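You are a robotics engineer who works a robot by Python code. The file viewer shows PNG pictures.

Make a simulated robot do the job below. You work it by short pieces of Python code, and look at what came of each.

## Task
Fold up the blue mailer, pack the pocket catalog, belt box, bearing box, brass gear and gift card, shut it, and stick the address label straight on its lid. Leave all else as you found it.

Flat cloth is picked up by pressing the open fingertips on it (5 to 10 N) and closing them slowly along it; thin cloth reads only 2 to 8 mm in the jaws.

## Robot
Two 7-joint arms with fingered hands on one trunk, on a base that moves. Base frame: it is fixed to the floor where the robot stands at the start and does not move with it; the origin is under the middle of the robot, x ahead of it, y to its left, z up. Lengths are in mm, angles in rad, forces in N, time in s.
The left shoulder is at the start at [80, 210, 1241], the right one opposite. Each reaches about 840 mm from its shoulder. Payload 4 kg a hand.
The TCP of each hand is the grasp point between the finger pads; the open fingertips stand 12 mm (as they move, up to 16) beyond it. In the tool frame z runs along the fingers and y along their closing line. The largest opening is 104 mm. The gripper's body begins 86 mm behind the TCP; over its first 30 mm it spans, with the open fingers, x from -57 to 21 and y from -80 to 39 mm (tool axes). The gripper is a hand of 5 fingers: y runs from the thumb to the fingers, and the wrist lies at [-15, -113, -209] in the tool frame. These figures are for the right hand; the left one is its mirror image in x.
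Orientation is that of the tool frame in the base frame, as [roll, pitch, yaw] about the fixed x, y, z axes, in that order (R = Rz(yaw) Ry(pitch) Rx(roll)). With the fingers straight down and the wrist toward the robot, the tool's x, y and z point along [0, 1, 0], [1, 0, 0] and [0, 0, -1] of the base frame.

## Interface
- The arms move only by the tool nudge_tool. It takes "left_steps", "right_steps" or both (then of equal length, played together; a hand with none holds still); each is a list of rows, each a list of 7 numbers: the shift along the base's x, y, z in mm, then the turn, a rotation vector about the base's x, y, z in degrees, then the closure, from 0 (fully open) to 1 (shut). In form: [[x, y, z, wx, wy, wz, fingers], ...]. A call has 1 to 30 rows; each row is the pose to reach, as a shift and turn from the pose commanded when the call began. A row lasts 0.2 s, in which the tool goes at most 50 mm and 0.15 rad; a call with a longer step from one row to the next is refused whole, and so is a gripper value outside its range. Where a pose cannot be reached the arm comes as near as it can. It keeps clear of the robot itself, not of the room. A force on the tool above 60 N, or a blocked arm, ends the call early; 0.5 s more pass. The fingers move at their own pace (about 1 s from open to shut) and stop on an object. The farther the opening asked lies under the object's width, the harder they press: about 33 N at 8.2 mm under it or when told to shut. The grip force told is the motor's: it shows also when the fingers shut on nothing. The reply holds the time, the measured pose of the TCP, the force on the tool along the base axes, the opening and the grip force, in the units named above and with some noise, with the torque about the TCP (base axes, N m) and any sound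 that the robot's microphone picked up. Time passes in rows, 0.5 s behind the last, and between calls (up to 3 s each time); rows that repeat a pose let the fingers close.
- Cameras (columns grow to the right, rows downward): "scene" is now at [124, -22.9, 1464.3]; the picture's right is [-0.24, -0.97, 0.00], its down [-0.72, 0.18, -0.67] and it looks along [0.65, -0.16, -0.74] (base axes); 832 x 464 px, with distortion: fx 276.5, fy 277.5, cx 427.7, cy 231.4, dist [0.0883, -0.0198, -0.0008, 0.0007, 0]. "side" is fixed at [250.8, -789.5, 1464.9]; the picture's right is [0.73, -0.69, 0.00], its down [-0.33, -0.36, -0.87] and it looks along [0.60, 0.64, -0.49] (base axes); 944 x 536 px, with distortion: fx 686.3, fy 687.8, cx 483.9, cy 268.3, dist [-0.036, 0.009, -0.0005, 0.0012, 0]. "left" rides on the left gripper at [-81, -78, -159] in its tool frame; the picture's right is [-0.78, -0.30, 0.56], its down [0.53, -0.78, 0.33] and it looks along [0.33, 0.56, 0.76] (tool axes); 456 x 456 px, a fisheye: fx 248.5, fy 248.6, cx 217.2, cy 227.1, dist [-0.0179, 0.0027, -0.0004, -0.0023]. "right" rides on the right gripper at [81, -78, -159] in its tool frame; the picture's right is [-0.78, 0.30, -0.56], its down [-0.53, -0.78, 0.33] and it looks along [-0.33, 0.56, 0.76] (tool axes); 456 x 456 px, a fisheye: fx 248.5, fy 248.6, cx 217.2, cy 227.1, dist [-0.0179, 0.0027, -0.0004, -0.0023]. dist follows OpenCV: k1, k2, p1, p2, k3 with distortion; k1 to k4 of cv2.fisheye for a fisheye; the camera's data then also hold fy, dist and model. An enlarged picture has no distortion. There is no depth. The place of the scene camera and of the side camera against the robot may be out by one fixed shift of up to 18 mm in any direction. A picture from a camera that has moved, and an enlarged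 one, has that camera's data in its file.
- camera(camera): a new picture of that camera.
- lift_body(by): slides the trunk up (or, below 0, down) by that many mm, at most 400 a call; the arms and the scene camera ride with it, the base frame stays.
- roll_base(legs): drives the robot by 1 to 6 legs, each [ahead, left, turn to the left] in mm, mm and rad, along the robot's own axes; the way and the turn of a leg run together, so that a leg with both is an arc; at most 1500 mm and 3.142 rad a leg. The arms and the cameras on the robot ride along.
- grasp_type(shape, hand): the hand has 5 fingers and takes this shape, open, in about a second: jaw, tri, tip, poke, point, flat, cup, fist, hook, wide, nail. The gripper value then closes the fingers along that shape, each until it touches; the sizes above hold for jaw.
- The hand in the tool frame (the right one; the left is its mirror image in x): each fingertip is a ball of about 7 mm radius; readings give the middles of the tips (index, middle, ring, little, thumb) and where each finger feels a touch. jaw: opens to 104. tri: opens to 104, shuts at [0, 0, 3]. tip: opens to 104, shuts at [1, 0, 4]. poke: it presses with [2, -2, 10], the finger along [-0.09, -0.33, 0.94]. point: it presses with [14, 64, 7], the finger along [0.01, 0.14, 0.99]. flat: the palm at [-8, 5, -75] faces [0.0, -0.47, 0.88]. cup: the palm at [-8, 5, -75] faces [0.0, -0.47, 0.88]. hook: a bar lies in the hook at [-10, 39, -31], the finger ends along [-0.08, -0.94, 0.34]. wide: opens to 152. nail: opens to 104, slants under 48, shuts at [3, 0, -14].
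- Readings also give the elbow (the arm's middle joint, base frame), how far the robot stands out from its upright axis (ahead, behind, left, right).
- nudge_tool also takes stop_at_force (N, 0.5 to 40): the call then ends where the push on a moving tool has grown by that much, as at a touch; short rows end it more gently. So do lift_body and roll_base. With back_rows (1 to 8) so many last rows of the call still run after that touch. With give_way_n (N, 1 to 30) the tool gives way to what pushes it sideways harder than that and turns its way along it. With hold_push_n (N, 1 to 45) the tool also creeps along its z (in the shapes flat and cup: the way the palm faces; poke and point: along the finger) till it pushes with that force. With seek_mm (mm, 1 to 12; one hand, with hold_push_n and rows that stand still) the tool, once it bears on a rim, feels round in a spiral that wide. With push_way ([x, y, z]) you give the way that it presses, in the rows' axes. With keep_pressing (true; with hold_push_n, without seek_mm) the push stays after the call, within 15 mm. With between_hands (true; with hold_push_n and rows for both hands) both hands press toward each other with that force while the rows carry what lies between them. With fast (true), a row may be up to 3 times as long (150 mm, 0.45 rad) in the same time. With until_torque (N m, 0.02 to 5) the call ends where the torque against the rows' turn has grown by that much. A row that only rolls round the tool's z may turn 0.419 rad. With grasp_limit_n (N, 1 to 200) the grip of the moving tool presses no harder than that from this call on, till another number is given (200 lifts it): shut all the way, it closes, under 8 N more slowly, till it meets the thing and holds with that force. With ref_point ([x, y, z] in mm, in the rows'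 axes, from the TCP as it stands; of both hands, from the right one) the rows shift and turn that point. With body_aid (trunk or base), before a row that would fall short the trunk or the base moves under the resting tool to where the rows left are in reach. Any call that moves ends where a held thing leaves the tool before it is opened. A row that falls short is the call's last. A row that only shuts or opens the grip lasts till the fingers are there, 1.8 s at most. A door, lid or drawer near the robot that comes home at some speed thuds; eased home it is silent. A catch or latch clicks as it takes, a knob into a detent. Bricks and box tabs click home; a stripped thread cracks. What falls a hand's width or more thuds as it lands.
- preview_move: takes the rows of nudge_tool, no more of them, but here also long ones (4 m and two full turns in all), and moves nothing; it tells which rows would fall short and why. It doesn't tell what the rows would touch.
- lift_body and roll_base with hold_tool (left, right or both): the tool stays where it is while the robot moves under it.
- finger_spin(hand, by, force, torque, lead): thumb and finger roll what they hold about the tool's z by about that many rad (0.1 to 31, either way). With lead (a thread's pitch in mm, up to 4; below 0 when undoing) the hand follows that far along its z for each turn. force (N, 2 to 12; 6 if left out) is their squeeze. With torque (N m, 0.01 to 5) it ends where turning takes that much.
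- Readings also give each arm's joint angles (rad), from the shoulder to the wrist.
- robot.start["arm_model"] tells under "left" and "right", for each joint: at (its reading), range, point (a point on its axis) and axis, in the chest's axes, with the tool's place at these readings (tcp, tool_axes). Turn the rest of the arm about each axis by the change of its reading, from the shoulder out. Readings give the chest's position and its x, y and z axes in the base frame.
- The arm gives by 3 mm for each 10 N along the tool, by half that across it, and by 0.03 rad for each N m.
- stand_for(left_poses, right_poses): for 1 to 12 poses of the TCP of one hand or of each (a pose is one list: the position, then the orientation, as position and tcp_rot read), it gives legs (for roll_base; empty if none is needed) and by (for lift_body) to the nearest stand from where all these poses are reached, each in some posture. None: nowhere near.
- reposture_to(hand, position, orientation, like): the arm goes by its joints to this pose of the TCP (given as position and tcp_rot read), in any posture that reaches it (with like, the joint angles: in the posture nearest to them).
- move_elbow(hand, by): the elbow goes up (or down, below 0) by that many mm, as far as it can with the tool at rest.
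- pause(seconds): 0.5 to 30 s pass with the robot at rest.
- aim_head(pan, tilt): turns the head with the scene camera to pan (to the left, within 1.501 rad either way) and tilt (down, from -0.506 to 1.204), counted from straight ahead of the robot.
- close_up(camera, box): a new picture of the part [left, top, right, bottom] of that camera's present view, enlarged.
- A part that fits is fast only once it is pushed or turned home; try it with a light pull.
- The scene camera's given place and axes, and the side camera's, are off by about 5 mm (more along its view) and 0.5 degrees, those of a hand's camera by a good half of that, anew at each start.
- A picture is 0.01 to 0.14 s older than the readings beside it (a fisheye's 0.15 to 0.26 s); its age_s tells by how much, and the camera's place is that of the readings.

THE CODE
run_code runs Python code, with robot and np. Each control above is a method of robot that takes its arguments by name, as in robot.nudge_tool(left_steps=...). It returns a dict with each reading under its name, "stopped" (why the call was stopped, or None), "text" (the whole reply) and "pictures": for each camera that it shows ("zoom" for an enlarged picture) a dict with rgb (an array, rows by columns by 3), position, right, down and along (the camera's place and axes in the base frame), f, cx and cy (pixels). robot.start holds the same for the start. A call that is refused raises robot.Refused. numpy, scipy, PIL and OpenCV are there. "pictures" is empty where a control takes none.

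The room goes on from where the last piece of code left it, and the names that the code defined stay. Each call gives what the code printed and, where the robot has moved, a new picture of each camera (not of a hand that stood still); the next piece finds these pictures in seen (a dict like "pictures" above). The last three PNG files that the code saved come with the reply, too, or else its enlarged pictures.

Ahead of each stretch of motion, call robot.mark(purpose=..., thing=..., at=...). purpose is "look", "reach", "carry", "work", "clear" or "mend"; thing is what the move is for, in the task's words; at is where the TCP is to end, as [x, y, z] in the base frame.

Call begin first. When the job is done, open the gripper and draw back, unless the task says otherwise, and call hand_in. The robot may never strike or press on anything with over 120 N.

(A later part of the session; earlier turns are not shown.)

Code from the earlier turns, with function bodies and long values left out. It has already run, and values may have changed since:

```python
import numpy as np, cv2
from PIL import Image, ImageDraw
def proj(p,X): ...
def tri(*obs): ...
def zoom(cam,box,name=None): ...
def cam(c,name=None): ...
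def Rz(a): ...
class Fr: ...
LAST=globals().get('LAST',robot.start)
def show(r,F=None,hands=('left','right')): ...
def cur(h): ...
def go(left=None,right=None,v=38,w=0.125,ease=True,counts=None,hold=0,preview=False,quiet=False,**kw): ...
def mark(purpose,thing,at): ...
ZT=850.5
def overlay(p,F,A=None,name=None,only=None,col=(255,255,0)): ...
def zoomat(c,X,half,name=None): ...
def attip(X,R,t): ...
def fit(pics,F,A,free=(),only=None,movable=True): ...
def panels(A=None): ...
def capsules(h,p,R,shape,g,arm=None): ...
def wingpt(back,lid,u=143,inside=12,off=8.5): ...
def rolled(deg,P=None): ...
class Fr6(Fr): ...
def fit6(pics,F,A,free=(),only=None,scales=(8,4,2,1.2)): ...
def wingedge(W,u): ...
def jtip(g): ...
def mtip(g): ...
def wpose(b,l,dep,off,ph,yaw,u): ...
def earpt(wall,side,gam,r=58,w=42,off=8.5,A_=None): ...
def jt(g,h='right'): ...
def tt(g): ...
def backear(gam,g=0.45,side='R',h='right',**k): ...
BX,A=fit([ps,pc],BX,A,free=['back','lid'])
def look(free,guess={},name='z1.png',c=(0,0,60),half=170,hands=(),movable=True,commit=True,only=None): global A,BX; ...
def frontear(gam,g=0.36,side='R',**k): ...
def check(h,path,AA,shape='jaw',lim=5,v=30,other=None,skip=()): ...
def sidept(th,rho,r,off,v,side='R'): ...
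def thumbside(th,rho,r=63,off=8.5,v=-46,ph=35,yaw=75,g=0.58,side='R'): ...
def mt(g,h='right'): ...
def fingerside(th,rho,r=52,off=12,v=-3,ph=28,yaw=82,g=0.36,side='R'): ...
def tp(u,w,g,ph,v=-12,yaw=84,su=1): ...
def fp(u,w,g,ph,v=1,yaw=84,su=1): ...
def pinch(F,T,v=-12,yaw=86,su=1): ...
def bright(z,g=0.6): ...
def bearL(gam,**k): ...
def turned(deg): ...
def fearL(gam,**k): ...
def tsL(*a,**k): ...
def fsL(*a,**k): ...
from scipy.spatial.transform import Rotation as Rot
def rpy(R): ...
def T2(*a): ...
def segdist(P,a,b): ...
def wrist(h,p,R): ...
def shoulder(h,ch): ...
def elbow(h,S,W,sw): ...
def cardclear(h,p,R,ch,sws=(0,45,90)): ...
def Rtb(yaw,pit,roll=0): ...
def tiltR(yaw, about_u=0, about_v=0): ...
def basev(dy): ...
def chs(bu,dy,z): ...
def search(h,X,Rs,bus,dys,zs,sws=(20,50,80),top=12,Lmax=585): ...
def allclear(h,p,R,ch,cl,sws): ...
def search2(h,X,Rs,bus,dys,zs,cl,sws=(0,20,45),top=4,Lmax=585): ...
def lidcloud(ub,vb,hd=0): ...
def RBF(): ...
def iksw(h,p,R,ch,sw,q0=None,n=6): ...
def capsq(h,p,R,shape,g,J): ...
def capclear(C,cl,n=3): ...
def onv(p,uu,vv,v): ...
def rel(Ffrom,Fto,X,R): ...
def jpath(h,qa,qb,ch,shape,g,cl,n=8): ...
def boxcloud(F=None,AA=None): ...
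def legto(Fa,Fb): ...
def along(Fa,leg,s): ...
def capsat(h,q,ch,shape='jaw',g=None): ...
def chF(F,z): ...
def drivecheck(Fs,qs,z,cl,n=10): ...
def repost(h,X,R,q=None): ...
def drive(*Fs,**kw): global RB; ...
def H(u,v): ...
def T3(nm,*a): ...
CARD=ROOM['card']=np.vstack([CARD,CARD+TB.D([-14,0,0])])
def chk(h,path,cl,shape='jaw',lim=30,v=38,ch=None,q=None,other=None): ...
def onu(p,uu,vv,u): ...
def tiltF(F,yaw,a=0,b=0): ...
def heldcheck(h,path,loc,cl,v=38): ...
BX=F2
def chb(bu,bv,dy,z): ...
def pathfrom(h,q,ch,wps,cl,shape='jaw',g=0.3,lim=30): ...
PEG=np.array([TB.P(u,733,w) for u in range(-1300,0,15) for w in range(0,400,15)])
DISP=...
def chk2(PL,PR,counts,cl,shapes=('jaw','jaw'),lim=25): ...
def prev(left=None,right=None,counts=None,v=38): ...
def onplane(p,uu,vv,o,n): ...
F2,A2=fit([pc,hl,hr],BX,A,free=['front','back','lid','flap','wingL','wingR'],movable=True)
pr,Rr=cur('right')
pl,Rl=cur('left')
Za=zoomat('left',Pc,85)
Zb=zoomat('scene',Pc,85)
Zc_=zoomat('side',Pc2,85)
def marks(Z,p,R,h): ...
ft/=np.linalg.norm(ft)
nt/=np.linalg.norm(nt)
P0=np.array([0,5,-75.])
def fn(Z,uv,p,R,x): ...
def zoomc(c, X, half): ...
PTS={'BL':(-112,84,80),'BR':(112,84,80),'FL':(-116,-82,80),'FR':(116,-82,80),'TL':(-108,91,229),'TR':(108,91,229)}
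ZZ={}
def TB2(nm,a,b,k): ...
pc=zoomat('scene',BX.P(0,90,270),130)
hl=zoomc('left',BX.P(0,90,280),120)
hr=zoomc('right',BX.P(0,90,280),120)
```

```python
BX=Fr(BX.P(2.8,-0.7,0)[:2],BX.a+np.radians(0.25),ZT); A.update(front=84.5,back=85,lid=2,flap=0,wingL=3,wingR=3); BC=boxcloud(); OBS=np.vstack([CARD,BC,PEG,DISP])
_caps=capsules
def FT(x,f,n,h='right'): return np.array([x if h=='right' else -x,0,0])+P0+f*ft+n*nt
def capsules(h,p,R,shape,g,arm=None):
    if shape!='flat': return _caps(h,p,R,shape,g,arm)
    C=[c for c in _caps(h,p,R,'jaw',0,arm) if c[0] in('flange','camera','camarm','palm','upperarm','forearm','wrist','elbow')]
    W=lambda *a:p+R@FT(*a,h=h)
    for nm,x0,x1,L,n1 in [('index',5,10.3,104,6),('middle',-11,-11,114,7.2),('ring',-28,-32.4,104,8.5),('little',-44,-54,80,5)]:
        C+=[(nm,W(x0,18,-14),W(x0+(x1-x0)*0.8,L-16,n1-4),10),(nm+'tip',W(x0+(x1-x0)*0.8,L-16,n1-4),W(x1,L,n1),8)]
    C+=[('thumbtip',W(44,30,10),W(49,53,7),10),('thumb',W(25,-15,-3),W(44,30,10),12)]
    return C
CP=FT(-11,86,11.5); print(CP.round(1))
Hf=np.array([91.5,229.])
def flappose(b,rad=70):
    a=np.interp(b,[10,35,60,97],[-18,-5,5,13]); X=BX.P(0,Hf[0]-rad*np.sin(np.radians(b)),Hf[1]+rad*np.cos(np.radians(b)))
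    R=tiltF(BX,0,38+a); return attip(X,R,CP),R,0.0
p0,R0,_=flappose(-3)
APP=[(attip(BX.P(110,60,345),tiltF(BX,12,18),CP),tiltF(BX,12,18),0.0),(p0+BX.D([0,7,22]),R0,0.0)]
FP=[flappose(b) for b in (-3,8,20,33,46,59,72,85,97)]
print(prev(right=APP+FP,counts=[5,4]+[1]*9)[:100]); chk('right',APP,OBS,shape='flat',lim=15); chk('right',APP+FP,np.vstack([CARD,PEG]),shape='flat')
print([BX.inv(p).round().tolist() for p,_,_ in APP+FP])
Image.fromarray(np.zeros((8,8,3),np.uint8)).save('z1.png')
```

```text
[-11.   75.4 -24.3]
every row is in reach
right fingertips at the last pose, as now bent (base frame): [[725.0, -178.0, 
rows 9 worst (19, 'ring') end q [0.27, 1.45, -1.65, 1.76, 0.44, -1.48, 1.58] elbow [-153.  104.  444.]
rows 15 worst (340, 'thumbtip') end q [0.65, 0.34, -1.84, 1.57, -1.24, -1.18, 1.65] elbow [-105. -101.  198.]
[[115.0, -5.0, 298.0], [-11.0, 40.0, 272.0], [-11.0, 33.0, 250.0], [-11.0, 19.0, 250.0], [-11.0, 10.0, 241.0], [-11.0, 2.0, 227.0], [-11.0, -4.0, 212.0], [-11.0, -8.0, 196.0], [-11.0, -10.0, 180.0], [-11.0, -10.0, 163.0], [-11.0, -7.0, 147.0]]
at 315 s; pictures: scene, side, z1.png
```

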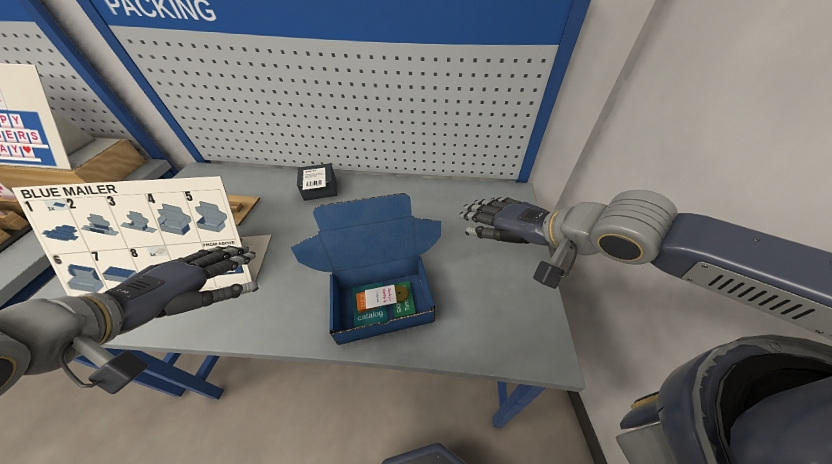

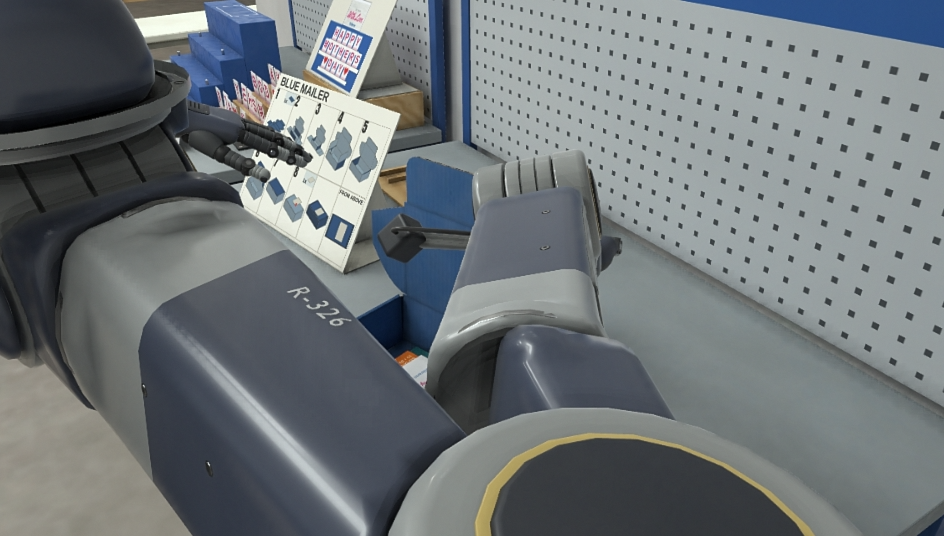

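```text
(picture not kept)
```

```python
mark('reach','blue mailer tuck flap',FP[0][0])
r=go(right=APP,counts=[5,4],quiet=True); show(r,BX,hands=('right',))
mark('work','blue mailer tuck flap',FP[-1][0])
r=go(right=FP[:4],counts=[2,1,1,1],ease=False,quiet=True); show(r,BX,hands=('right',))
hl=zoomc('left',BX.P(0,70,230),150); hr=zoomc('right',BX.P(0,70,230),110)
Image.fromarray(np.hstack([overlay(hl,BX,{**A,'flap':36}),bright(hr)])).save('z1.png')
```

```text
t 317.7 stopped: None
  right tcp [-10.6  40.  271.1] F [-0.4 -0.3  0.6] T [-0.0, -0.02, 0.01] gap 0.0 grip 0.0 q [0.28, 1.32, -1.53, 1.78, 0.34, -1.55, 1.45]
   | right joints allow a turn about the tool's z of: [1.745, -4.014]
t 319.2 stopped: None
  right tcp [-10.5   1.9 231.5] F [0.3 1.1 3.4] T [0.23, 0.01, -0.04] gap 0.0 grip 0.1 q [0.27, 1.17, -1.82, 1.88, -0.09, -1.64, 1.71]
   | right_touch: [[11.4, 92.7, -22.8], -, [-32.5, 93.6, -24.5], -, -]
   | right joints allow a turn about the tool's z of: [2.967, -1.396]
at 319 s; pictures: scene, right, side, z1.png
```

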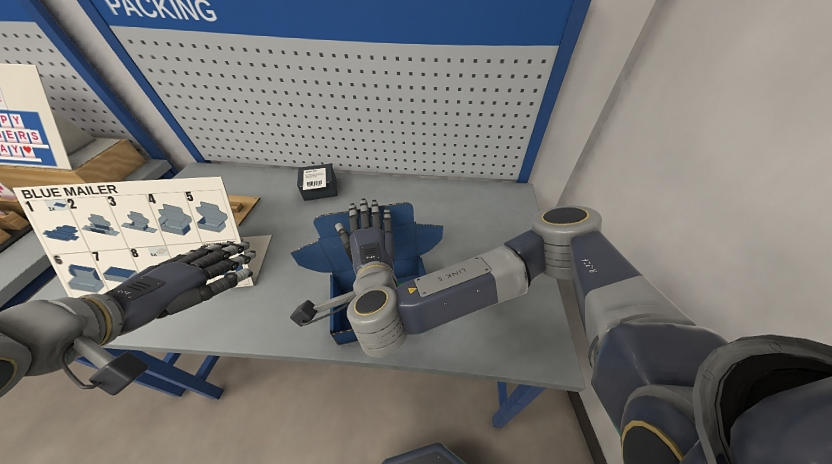

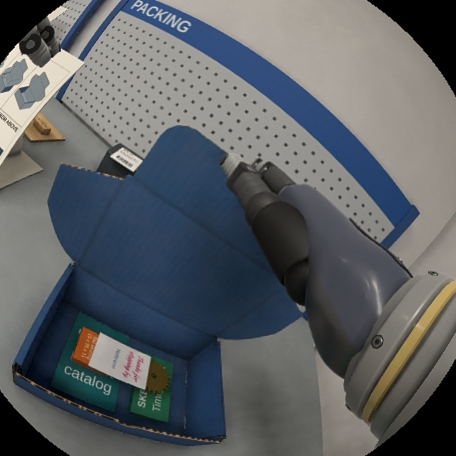

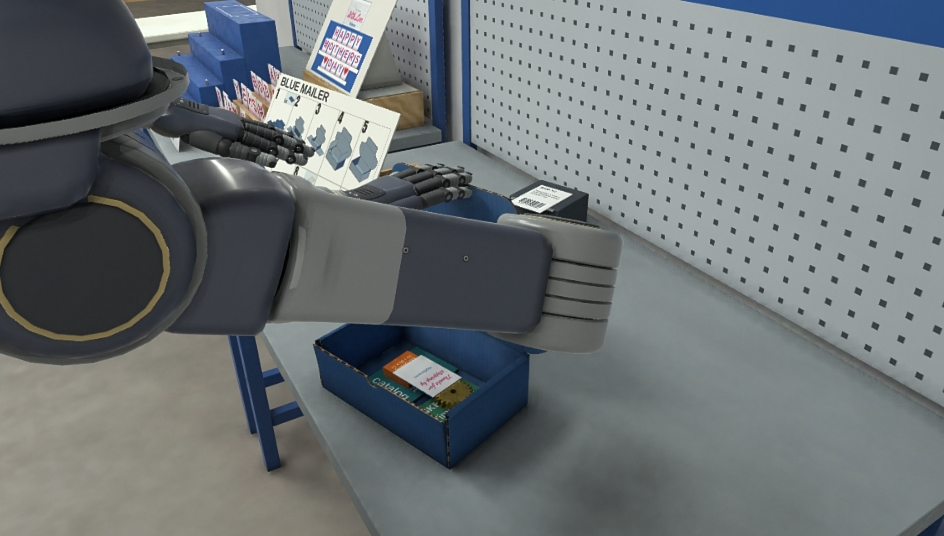

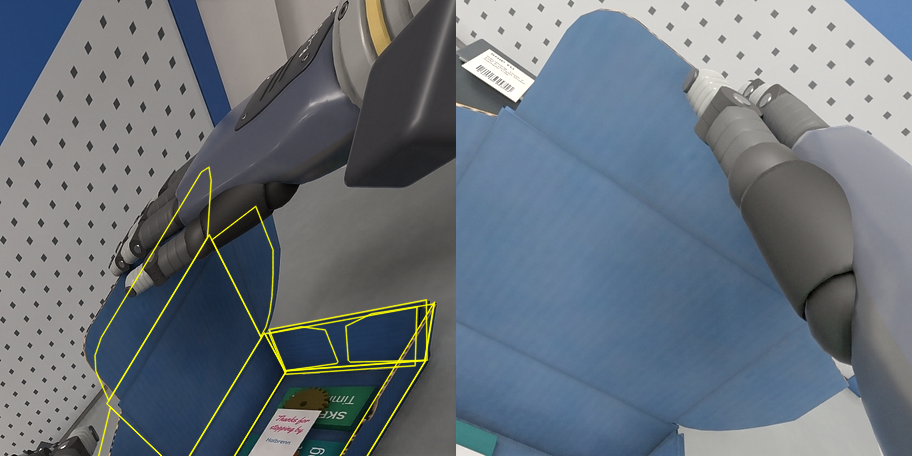

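```python
def fnc(t,h='right'): t=np.array(t); return [round(t[0] if h=='right' else -t[0],1),round((t-P0)@ft,1),round((t-P0)@nt,1)]
def flatstate(h='right'):
    print(h,'tips',[fnc(t,h) for t in LAST[h+'_fingertips']]); T=LAST.get(h+'_touch')
    if isinstance(T,list):
        p,R=cur(h); print('  touch',[fnc(t,h) if t else None for t in T],[BX.inv(p+R@np.array(t)).round(1).tolist() for t in T if t])
flatstate()
pc=zoomat('scene',BX.P(0,60,200),200); hr=cam('right'); hl=zoomc('left',BX.P(0,70,200),170)
F2,A2=fit([pc,hl,hr],BX,{**A,'lid':8,'flap':3},free=['back','lid','flap'],movable=True)
Image.fromarray(np.hstack([overlay(hl,F2,A2),overlay(pc,F2,A2)[:456],overlay(hr,F2,A2)])).save('z1.png')
```

```text
right tips [[np.float64(12.3), np.float64(104.8), np.float64(-0.9)], [np.float64(-11.6), np.float64(115.1), np.float64(1.4)], [np.float64(-32.8), np.float64(107.3), np.float64(-0.4)], [np.float64(-54.7), np.float64(79.6), np.float64(0.9)], [np.float64(40.9), np.float64(59.7), np.float64(0.1)]]
  touch [[np.float64(11.4), np.float64(101.9), np.float64(4.7)], None, [np.float64(-32.5), np.float64(101.9), np.float64(2.8)], None, None] [[-21.3, 68.1, 300.4], [22.6, 67.9, 302.0]]
Traceback (most recent call last):
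  File "code153", line 8, in <module>
    F2,A2=fit([pc,hl,hr],BX,{**A,'lid':8,'flap':3},free=['back','lid','flap'],movable=True)
          ~~~^^^^^^^^^^^^^^^^^^^^^^^^^^^^^^^^^^^^^^^^^^^^^^^^^^^^^^^^^^^^^^^^^^^^^^^^^^^^^^
IndexError: only integers, slices (`:`), ellipsis (`...`), numpy.newaxis (`None`) and integer or boolean arrays are valid indices
at 319 s; pictures: 674_zoom.png, 677_zoom.png
```

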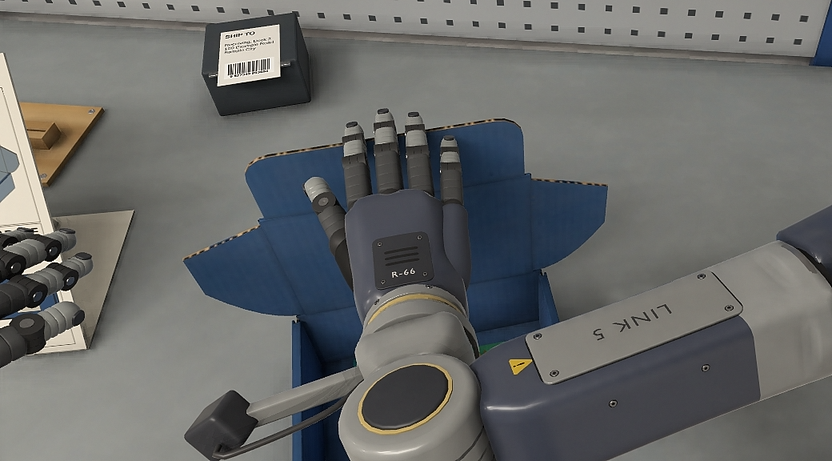

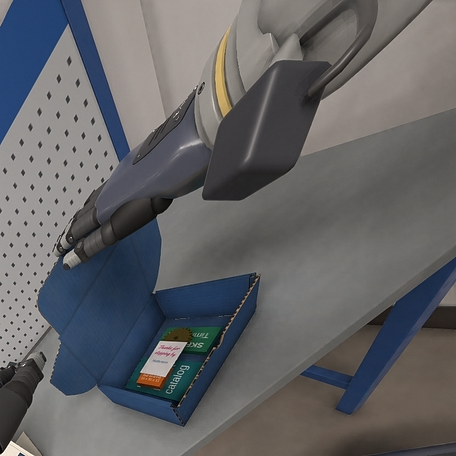

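```python
import types,traceback
def names(f,seen=None):
    seen=seen if seen is not None else set(); out=set()
    def rec(c):
        out.update(c.co_names)
        for k in c.co_consts:
            if isinstance(k,types.CodeType): rec(k)
    rec(f.__code__)
    for n in list(out):
        g_=globals().get(n)
        if isinstance(g_,types.FunctionType) and n not in seen:
            seen.add(n); out|=names(g_,seen)
    return out
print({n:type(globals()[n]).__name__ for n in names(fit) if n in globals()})
try: fit([pc],BX,A,free=['lid'])
except Exception: traceback.print_exc()
print(list(panels(A).keys()))
```

```text
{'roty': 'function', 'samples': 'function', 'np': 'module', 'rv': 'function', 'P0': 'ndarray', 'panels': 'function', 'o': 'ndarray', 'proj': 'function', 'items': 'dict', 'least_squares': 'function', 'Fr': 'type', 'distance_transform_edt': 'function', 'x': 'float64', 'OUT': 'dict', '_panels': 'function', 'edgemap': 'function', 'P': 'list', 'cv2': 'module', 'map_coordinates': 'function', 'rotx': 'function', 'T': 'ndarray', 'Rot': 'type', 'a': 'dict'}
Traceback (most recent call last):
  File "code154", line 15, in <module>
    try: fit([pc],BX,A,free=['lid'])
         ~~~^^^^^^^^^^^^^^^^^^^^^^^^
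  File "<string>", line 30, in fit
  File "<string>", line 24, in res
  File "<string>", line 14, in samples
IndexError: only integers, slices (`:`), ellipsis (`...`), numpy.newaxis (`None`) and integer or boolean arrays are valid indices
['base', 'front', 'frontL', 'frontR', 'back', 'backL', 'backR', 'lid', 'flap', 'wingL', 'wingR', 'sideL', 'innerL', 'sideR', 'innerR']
at 319 s; pictures: none, as the robot has not moved
```

```python
PALM=np.array([0,5,-75.]); P0=panels()
def FT(x,f,n,h='right'): return np.array([x if h=='right' else -x,0,0])+PALM+f*ft+n*nt
def fnc(t,h='right'): t=np.array(t); return [round(float(v),1) for v in (t[0] if h=='right' else -t[0],(t-PALM)@ft,(t-PALM)@nt)]
F2,A2=fit([pc,hl,hr],BX,{**A,'lid':8,'flap':3},free=['back','lid','flap'],movable=True)
Image.fromarray(np.hstack([overlay(hl,F2,A2),overlay(pc,F2,A2)[:456],overlay(hr,F2,A2)])).save('z1.png')
pr,Rr=cur('right'); Z=zoomc('left',pr+Rr@FT(10,70,0),60); Image.fromarray(marks(Z,pr,Rr,'right')).resize((912,912),Image.BICUBIC).save('z2.png')
print(Rr.T@(np.array(Z['position'])-pr)); flatstate('left')
```

```text
shift [-3.   1.7] turn -0.56 {'back': np.float64(84.6), 'lid': np.float64(10.6), 'flap': np.float64(-0.4)} inliers 0.27
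[ 221.2  -97.1 -248.8]
left tips [[10.8, 103.3, 5.9], [-11.0, 115.7, 2.2], [-31.4, 104.9, 1.4], [-55.1, 80.3, 2.2], [40.6, 58.3, 0.0]]
at 319 s; pictures: z1.png, z2.png
```

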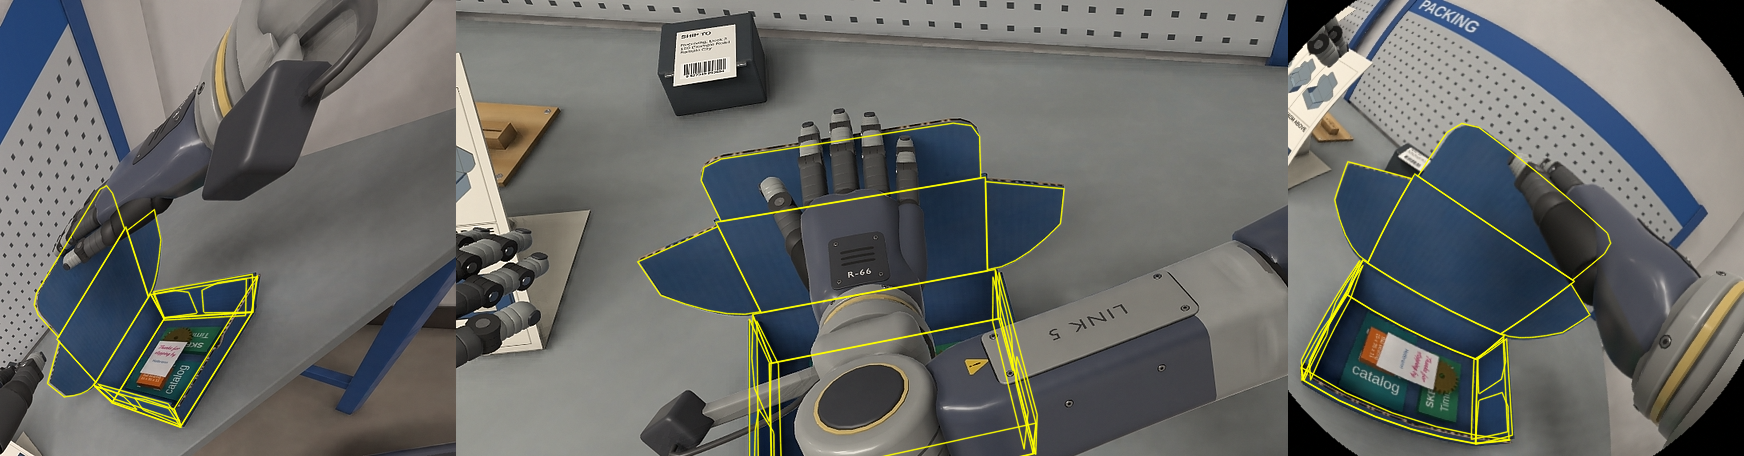

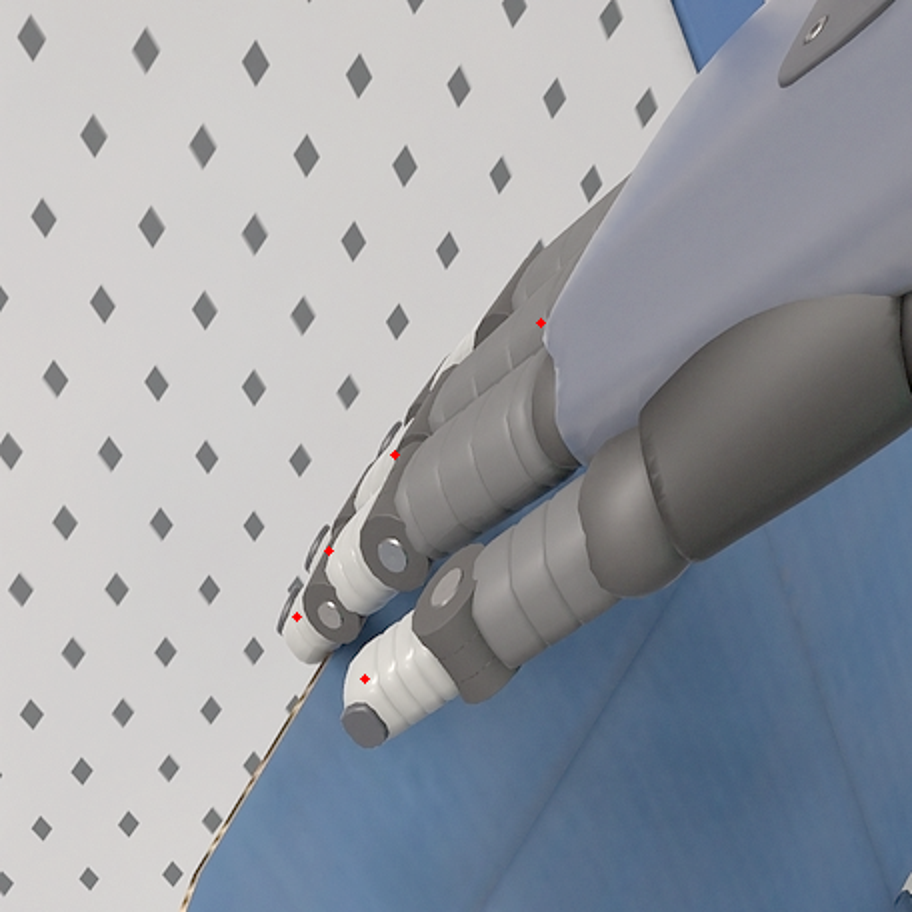

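```python
def Rfn(f,n,F=None):
    F=F or BX; f=F.D(f); f=f/np.linalg.norm(f); n=F.D(n); n=n-f*(n@f); n/=np.linalg.norm(n)
    return np.column_stack([np.cross(f,n),f,n])@np.column_stack([[1,0,0],ft,nt]).T
FING=[('index',5,11,104),('middle',-11,-11,115),('ring',-28,-32,105),('little',-44,-55,80)]
def capsules(h,p,R,shape,g,arm=None):
    if shape!='flat': return _caps(h,p,R,shape,g,arm)
    C=[c for c in _caps(h,p,R,'jaw',0,arm) if c[0] in('flange','camera','camarm','palm','upperarm','forearm','wrist','elbow')]
    W=lambda *a:p+R@FT(*a,h=h)
    for nm,x0,x1,L in FING:
        C+=[(nm,W(x0,18,-14),W(x0+(x1-x0)*0.8,L-17,-2),9.5),(nm+'tip',W(x0+(x1-x0)*0.8,L-17,-2),W(x1,L,1),7)]
    C+=[('thumbtip',W(38,35,0),W(41,59,0),10),('thumb',W(25,-15,-5),W(38,35,0),12)]
    return C
A1={**A,'back':85,'lid':10.2,'flap':0}
sd=lambda a:np.sin(np.radians(a)); cd=lambda a:np.cos(np.radians(a))
Hf=np.array([84-149*cd(84.8),80+149*sd(84.8)]); print(Hf)
def padpose(v,w,a,fc,u=0,nn=5.5,h='right',yaw=0):
    R=Rz(np.radians(yaw))@Rfn([0,cd(a),sd(a)],[0,sd(a),-cd(a)]); return attip(BX.P(u,v,w),R,FT(-11,fc,nn,h)),R,0.0
tipb=lambda b,r=72:(Hf[0]-r*sd(b),Hf[1]+r*cd(b))
pr,Rr=cur('right'); print('now a',np.degrees(np.arcsin((Rr@ft)[2])).round(1), BX.inv(pr+Rr@FT(-11,102,4)).round(1))
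PRh=[padpose(68,302,-28,99),padpose(67,301,-42,95)]
Ra=Rfn([sd(35)*cd(14),cd(35)*cd(14),-sd(14)],[0,0,-1])
def lead(h,R,d):
    T=[R@FT(x1,L,1,h) for _,_,x1,L in FING]; k=int(np.argmax([t@d for t in T])); return T[k],FING[k][0]
t_,nm=lead('left',Ra,BX.D([0,1,0])); print(nm,[round(float((Ra@FT(x1,L,1,'left'))@BX.D([0,1,0])),1) for _,_,x1,L in FING])
Xa=BX.P(-25,71-7.5,207)-t_
PLh=[(Xa+BX.D([-45,-60,8]),Ra,0.0),(Xa,Ra,0.0)]
cn=[5,3]
print(prev(PLh,PRh,counts=cn)[:60]); BC1=boxcloud(BX,A1); chk2(PLh,PRh,cn,np.vstack([CARD,BC1]),shapes=('flat','flat'),lim=6)
Image.fromarray(np.zeros((8,8,3),np.uint8)).save('z1.png')
```

```text
[ 70.5 228.4]
now a 4.2 [  1.1  68.  300.9]
ring [65.2, 86.5, 90.6, 83.9]
every row is in reach
left fingertips at the last pose, as n
right 0 [-496.  135.  236.] (-1, 'middle') 0 0
right 1 [-494.  131.  244.] (1, 'middle') 0 0
right 2 [-493.  127.  252.] (2, 'middle') 0 0
right 3 [-492.  123.  261.] (3, 'middle') 0 0
right 4 [-491.  119.  269.] (3, 'middle') 0 0
right 5 [-489.  115.  277.] (3, 'indextip') 0 0
right 6 [-489.  115.  283.] (3, 'indextip') 0 0
right 7 [-489.  114.  289.] (3, 'indextip') 0 0
right 8 [-489.  114.  294.] (2, 'middle') 0 0
left 9 [-524.   98.  159.] (2, 'ringtip') 0 0
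right 9 [-489.  114.  297.] (2, 'middle') 0 0
rows 10 between (70, 'camera', 'camera') {'left': (2, 'ringtip'), 'right': (-1, 'middle')} {'left': ([0.95, 0.71, -1.62, 1.92, 0.47, -0.94, 0.34], [-750.0, -290.0, 253.0]), 'right': ([0.26, 1.7, -1.53, 1.57, 1.31, -1.51, 1.32], [-158.0, 103.0, 518.0])}
at 319 s; pictures: scene, side, z1.png
```

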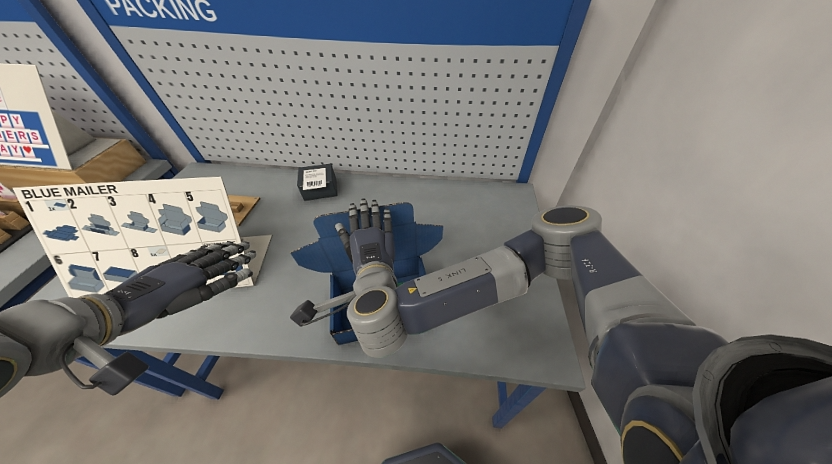

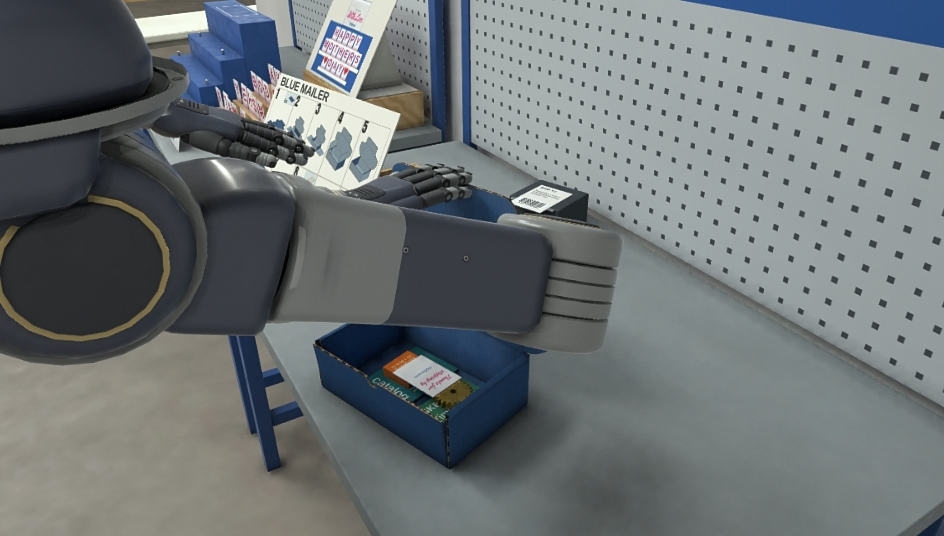

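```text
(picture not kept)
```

```python
Ra=Rfn([sd(27)*cd(8),cd(27)*cd(8),-sd(8)],[0,0,-1]); t_,nm=lead('left',Ra,BX.D([0,1,0]))
Xa=BX.P(-20,71-7.5,207)-t_
PLh=[(Xa+BX.D([-45,-60,5]),Ra,0.0),(Xa,Ra,0.0)]
PULL=[padpose(*tipb(b),a,fc) for b,a,fc in [(15,-42,93),(27,-40,91),(40,-34,88),(52,-26,85)]]
chk2(PLh+[PLh[-1]]*4,PRh+PULL,[5,3,1,1,1,1],CARD,shapes=('flat','flat'),lim=6)
print(prev(PLh+[PLh[-1]]*4,PRh+PULL,counts=[5,3,1,1,1,1])[:60])
Image.fromarray(np.zeros((8,8,3),np.uint8)).save('z1.png')
```

```text
rows 14 between (19, 'wrist', 'camera') {'left': (270, 'ringtip'), 'right': (362, 'thumbtip')} {'left': ([1.0, 0.41, -1.64, 1.92, 0.1, -0.91, 0.37], [-677.0, -318.0, 204.0]), 'right': ([0.24, 1.62, -1.74, 1.91, 0.88, -1.49, 1.76], [-162.0, 105.0, 498.0])}
every row is in reach
left fingertips at the last pose, as n
at 319 s; pictures: scene, side, z1.png
```

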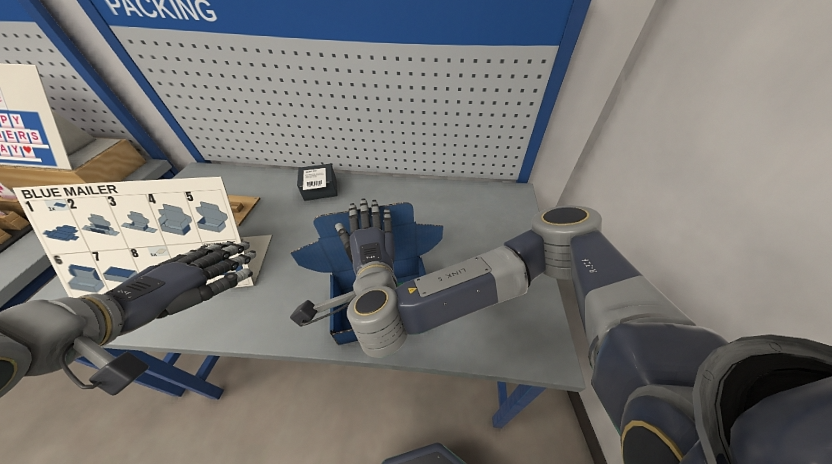

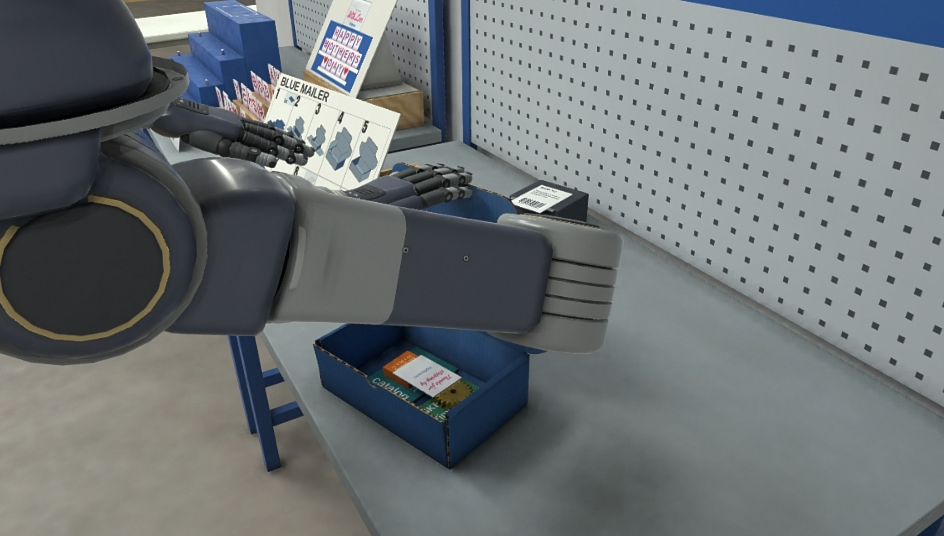

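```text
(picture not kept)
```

```python
Ra=Rfn([sd(27)*cd(2),cd(27)*cd(2),sd(2)],[0,0,-1]); t_,nm=lead('left',Ra,BX.D([0,1,0]))
Xa=BX.P(-20,71-7.0,207)-t_
PLh=[(Xa+BX.D([-50,-55,3]),Ra,0.0),(Xa,Ra,0.0)]
b_,w_=chk2(PLh+[PLh[-1]]*4,PRh+PULL,[5,3,1,1,1,1],CARD,shapes=('flat','flat'),lim=6); chk('left',PLh,BC1,shape='flat',lim=6)
if b_>25:
    mark('mend','blue mailer tuck flap',Xa)
    r=go(left=PLh,right=PRh,counts=[6,3],hold=1,quiet=True); show(r,BX); flatstate('right'); flatstate('left')
    zs=zoomat('side',BX.P(0,70,230),130); zl=zoomc('left',BX.P(0,70,250),90)
    Image.fromarray(np.hstack([bright(zl),bright(zs)[:456]])).save('z1.png')
```

```text
rows 14 between (37, 'middle', 'middletip') {'left': (270, 'ringtip'), 'right': (363, 'indextip')} {'left': ([1.12, 0.55, -1.93, 1.85, -0.21, -0.62, 0.79], [-719.0, -326.0, 227.0]), 'right': ([0.24, 1.62, -1.74, 1.91, 0.88, -1.49, 1.76], [-162.0, 105.0, 498.0])}
[-504.  118.  137.] [(1, 'ringtip'), (2, 'middletip')] 0 0 None
rows 9 worst (1, 'ringtip') end q [1.05, 0.65, -1.96, 1.85, -0.27, -0.64, 0.98] elbow [-744. -309.  245.]
t 321.9 stopped: None
  left tcp [-22.6 -15.1 140.1] F [ 0.2  0.1 -0.7] T [0.03, 0.04, -0.02] gap 0.0 grip 0.1 q [1.26, 0.39, -1.93, 1.87, -0.09, -0.61, 0.5]
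  right tcp [-11.9 -22.5 293.8] F [-0.1  0.3 -0.2] T [-0.01, 0.01, 0.02] gap 0.0 grip 0.0 q [0.18, 1.36, -1.18, 1.57, 0.95, -1.83, 1.18]
   | left joints allow a turn about the tool's z of: [2.269, -2.618]
   | right joints allow a turn about the tool's z of: [1.571, -2.443]
right tips [[11.6, 105.3, -3.9], [-9.7, 115.9, 1.3], [-32.1, 106.5, 1.7], [-54.7, 79.6, 0.9], [40.9, 59.7, 0.1]]
left tips [[12.3, 102.5, 6.0], [-11.0, 115.7, 2.2], [-31.4, 104.9, 1.4], [-55.1, 80.9, 0.4], [40.6, 58.3, 0.0]]
at 322 s; pictures: scene, right, left, side, z1.png
```

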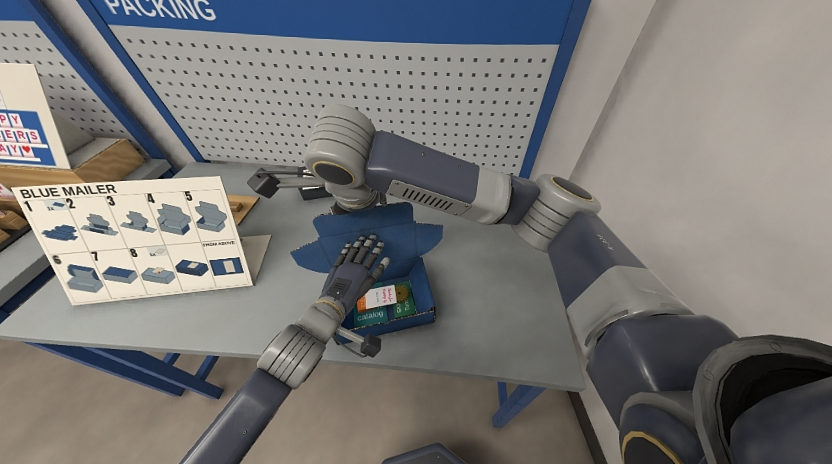

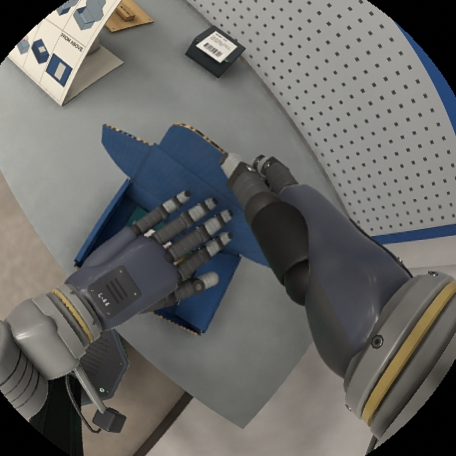

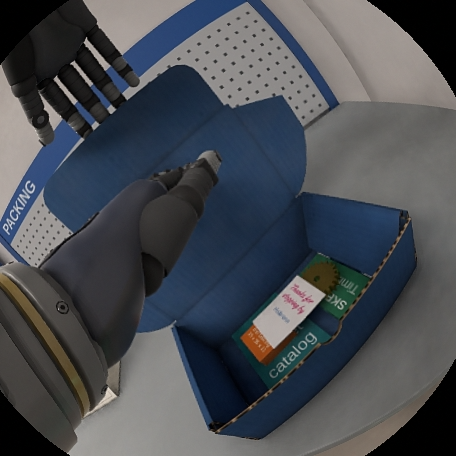

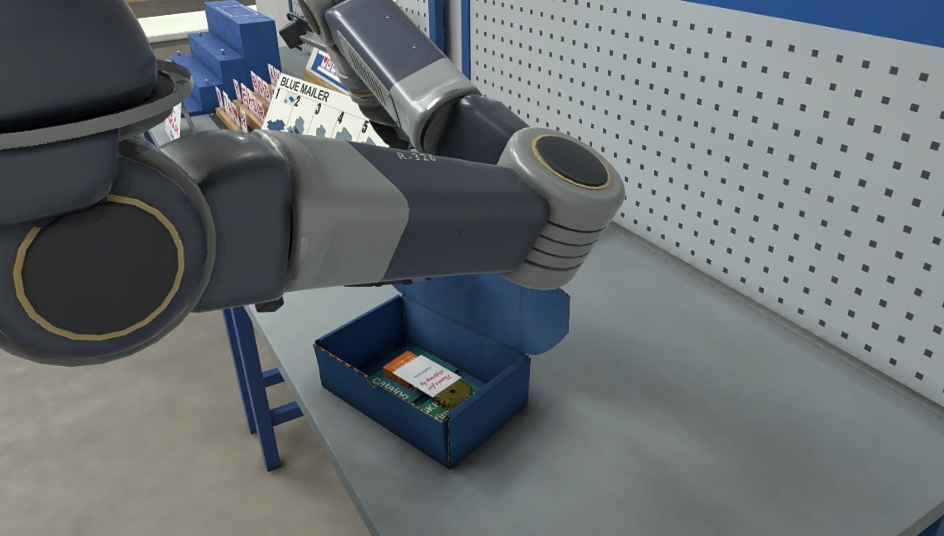

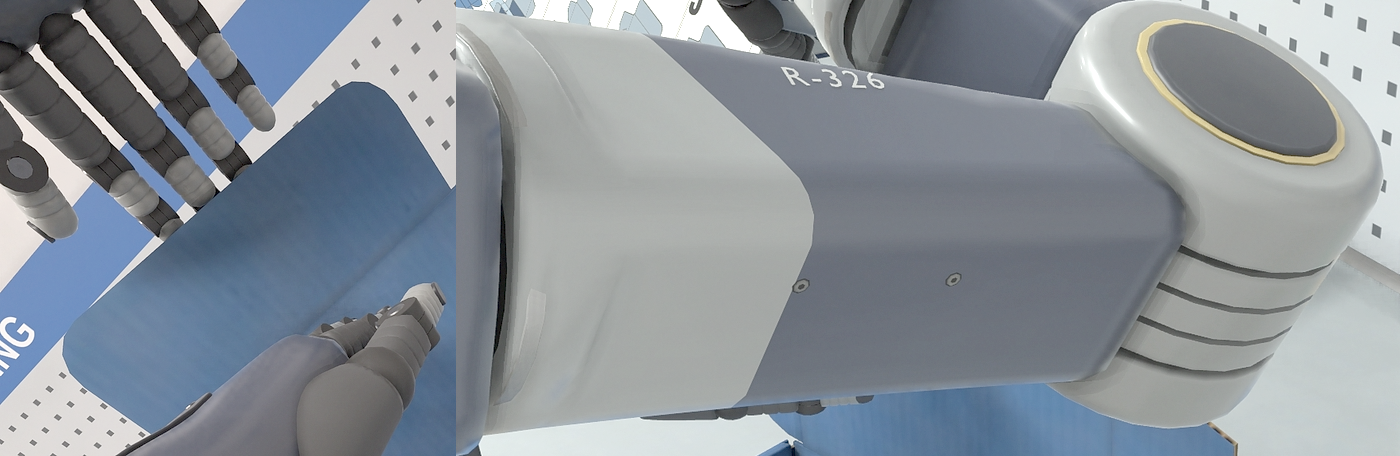

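```python
mark('work','blue mailer tuck flap',PULL[-1][0])
r=go(right=PULL,counts=[2,1,1,2],hold=2,ease=False,quiet=True); show(r,BX); flatstate('right'); flatstate('left')
pc=zoomat('scene',BX.P(0,60,180),200); hr=cam('right'); hl=cam('left')
F2,A2=fit([pc,hl,hr],BX,{**A,'lid':10,'flap':45},free=['lid','flap'],movable=True)
Image.fromarray(np.hstack([overlay(hl,F2,A2),overlay(pc,F2,A2)[:456],overlay(hr,F2,A2)])).save('z1.png')
```

```text
t 324.0 stopped: None
  left tcp [-22.8 -15.5 140.2] F [ 0.8 -2.  -1.6] T [0.15, -0.01, -0.03] gap 0.0 grip 0.1 q [1.26, 0.39, -1.93, 1.87, -0.1, -0.61, 0.5]
  right tcp [ -9.4 -60.8 242.5] F [0.5 1.5 3. ] T [0.27, -0.06, 0.04] gap 95.9 grip 0.1 q [0.26, 1.29, -1.5, 1.92, 0.63, -1.74, 1.52]
   | left_mean force: [-2.28, -0.3, -0.49]
   | left_touch: [-, -, [37.3, 105.1, -23.0], -, -]
   | right_mean force: [1.14, 0.45, 3.37]
   | right_touch: [[12.1, 92.2, -24.0], -, [-31.8, 83.7, -32.6], -, -]
   | right joints allow a turn about the tool's z of: [1.571, -1.92]
right tips [[12.3, 102.5, -1.6], [-11.4, 115.3, 1.7], [-33.6, 105.7, -1.2], [-54.7, 79.6, 0.9], [40.9, 59.7, 0.1]]
  touch [[12.1, 100.9, 3.9], None, [-31.8, 89.4, 0.3], None, None] [[-21.4, 30.3, 270.3], [22.4, 21.4, 278.6]]
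left tips [[11.0, 102.6, 6.3], [-11.0, 115.7, 2.2], [-33.2, 105.5, 0.7], [-55.1, 80.9, 0.4], [40.6, 58.3, 0.0]]
  touch [None, None, [-37.3, 112.8, -1.3], None, None] [[-19.8, 72.0, 213.0]]
shift [3.2 0.6] turn -0.06 {'lid': np.float64(7.6), 'flap': np.float64(48.0)} inliers 0.22
at 324 s; pictures: scene, right, side, z1.png
```

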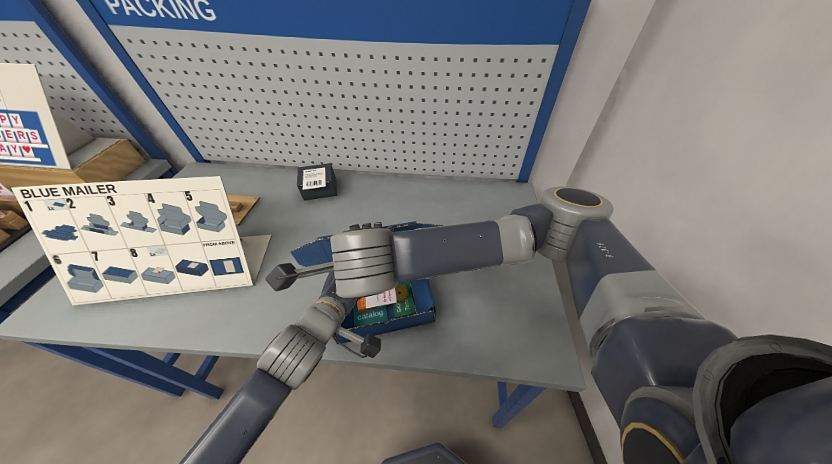

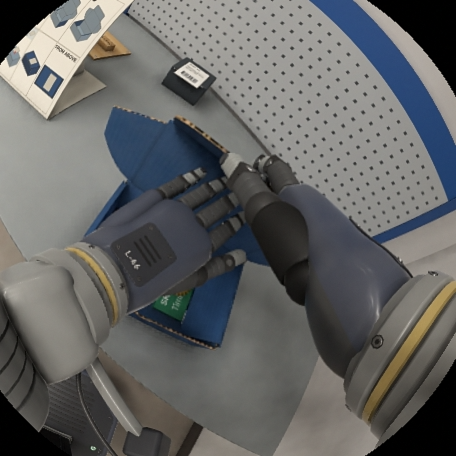

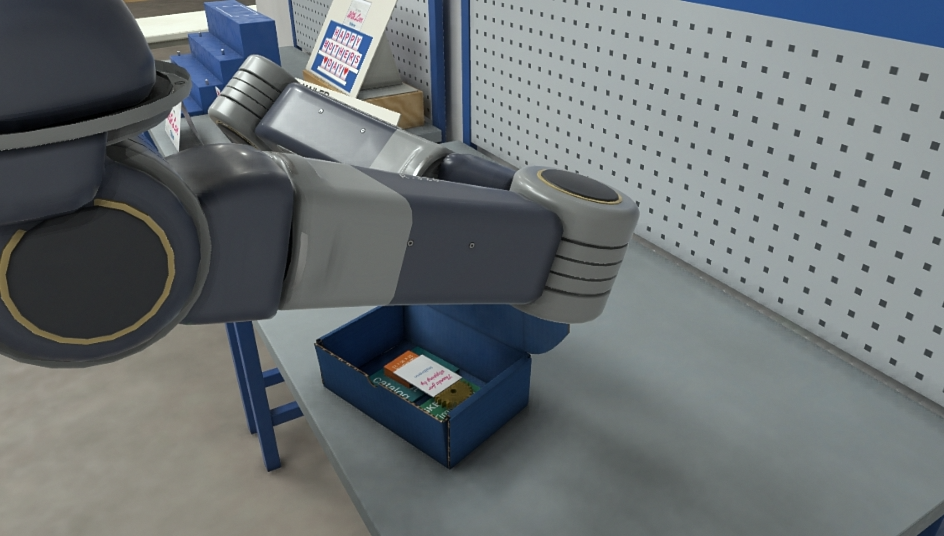

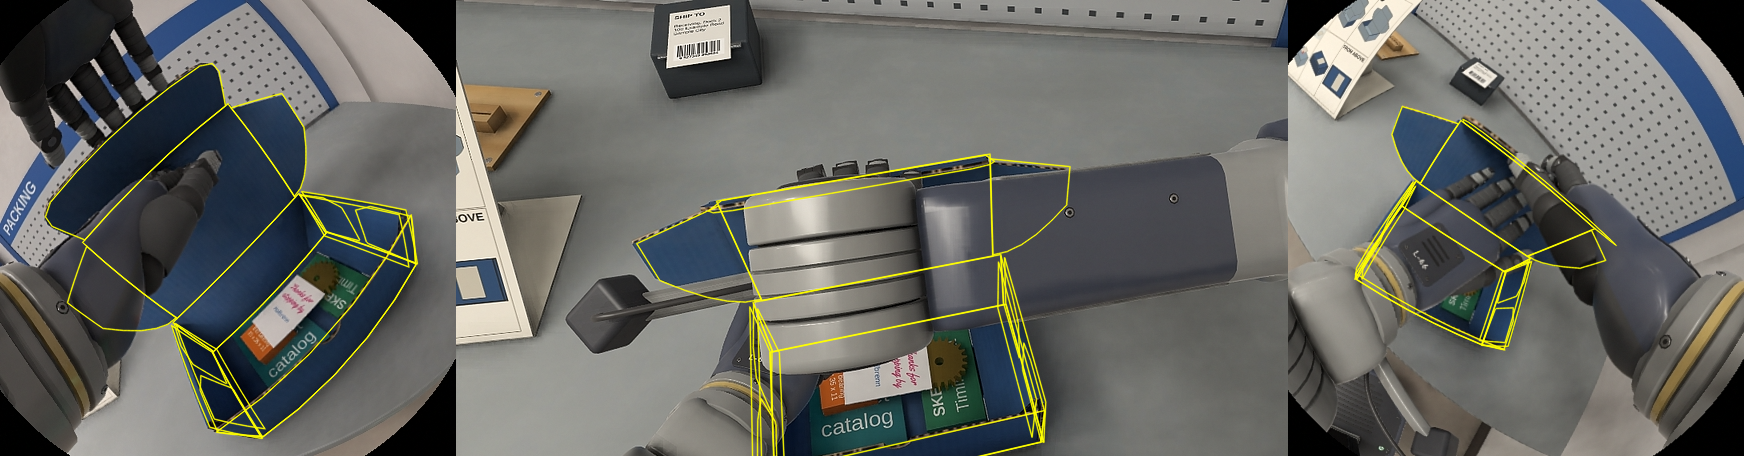

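```python
PR=[padpose(24,275,-12,88),padpose(30,266,-2,88),padpose(44,254,2,88),padpose(66,243,2,88),padpose(86,235,1,88)]
def Rw(h,yaw,slope):
    s=1 if h=='left' else -1   # fingers point inward (yaw: toward the back), palm toward the robot, thumb up
    return Rfn([s*cd(yaw)*cd(slope),sd(yaw)*cd(slope),-sd(slope)],[s*sd(yaw),-cd(yaw),0])
pl,Rl=cur('left'); MT={h:FT(-11,115,1,h) for h in('left','right')}
RwL=Rw('left',20,20); Rm=Rot.from_rotvec(0.45*Rot.from_matrix(RwL@Rl.T).as_rotvec()).as_matrix()@Rl
PL=[(pl+BX.D([-12,-12,-6]),Rl,0.0),(pl+BX.D([-65,-35,-25]),Rl,0.0),(attip(BX.P(-130,25,180),Rm,MT['left']),Rm,0.0),(attip(BX.P(-195,45,175),RwL,MT['left']),RwL,0.0),(attip(BX.P(-205,95,175),RwL,MT['left']),RwL,0.0)]
cn=[3,2,5,6,3]
print(prev(PL,PR,counts=cn)[:60]); chk2(PL,PR,cn,CARD,shapes=('flat','flat'),lim=25); chk('left',PL,boxcloud(BX,{**A,'lid':6,'flap':80}),shape='flat',lim=10)
Image.fromarray(np.zeros((8,8,3),np.uint8)).save('z1.png')
```

```text
every row is in reach
left fingertips at the last pose, as n
rows 23 between (19, 'camera', 'camera') {'left': (141, 'palm'), 'right': (333, 'thumbtip')} {'left': ([0.64, 1.25, -1.94, 0.28, -0.23, 1.84, 2.75], [-802.0, -178.0, 391.0]), 'right': ([0.07, 0.31, -0.91, 1.7, -0.65, -1.14, 0.97], [-163.0, -112.0, 189.0])}
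rows 18 worst (15, 'middletip') end q [0.64, 1.25, -1.94, 0.28, -0.22, 1.84, 2.74] elbow [-802. -178.  391.]
at 324 s; pictures: scene, side, z1.png
```

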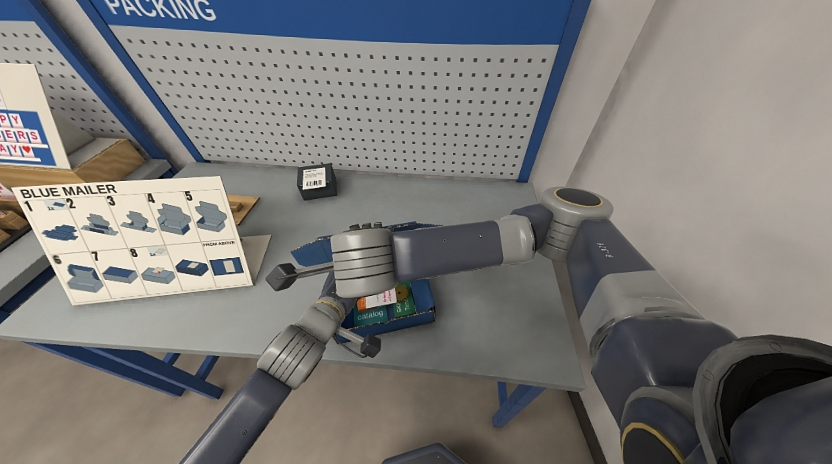

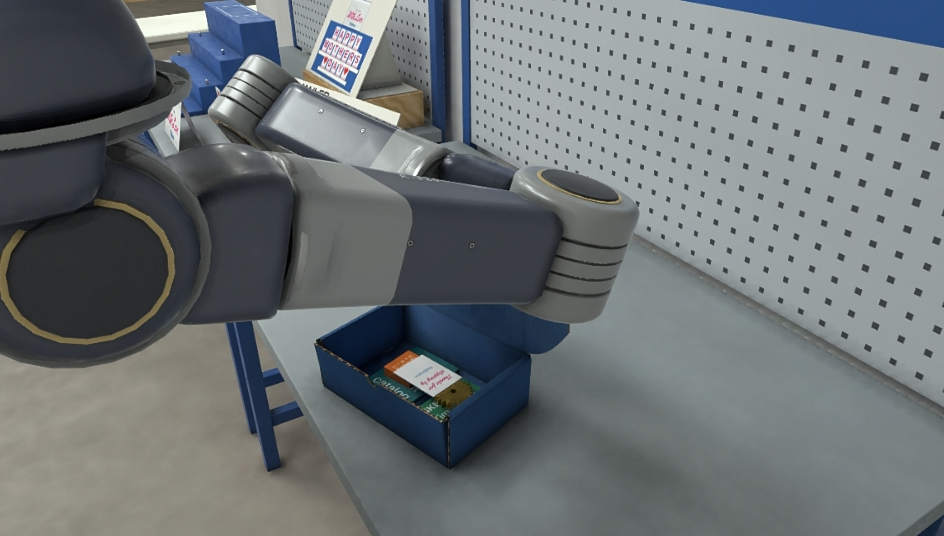

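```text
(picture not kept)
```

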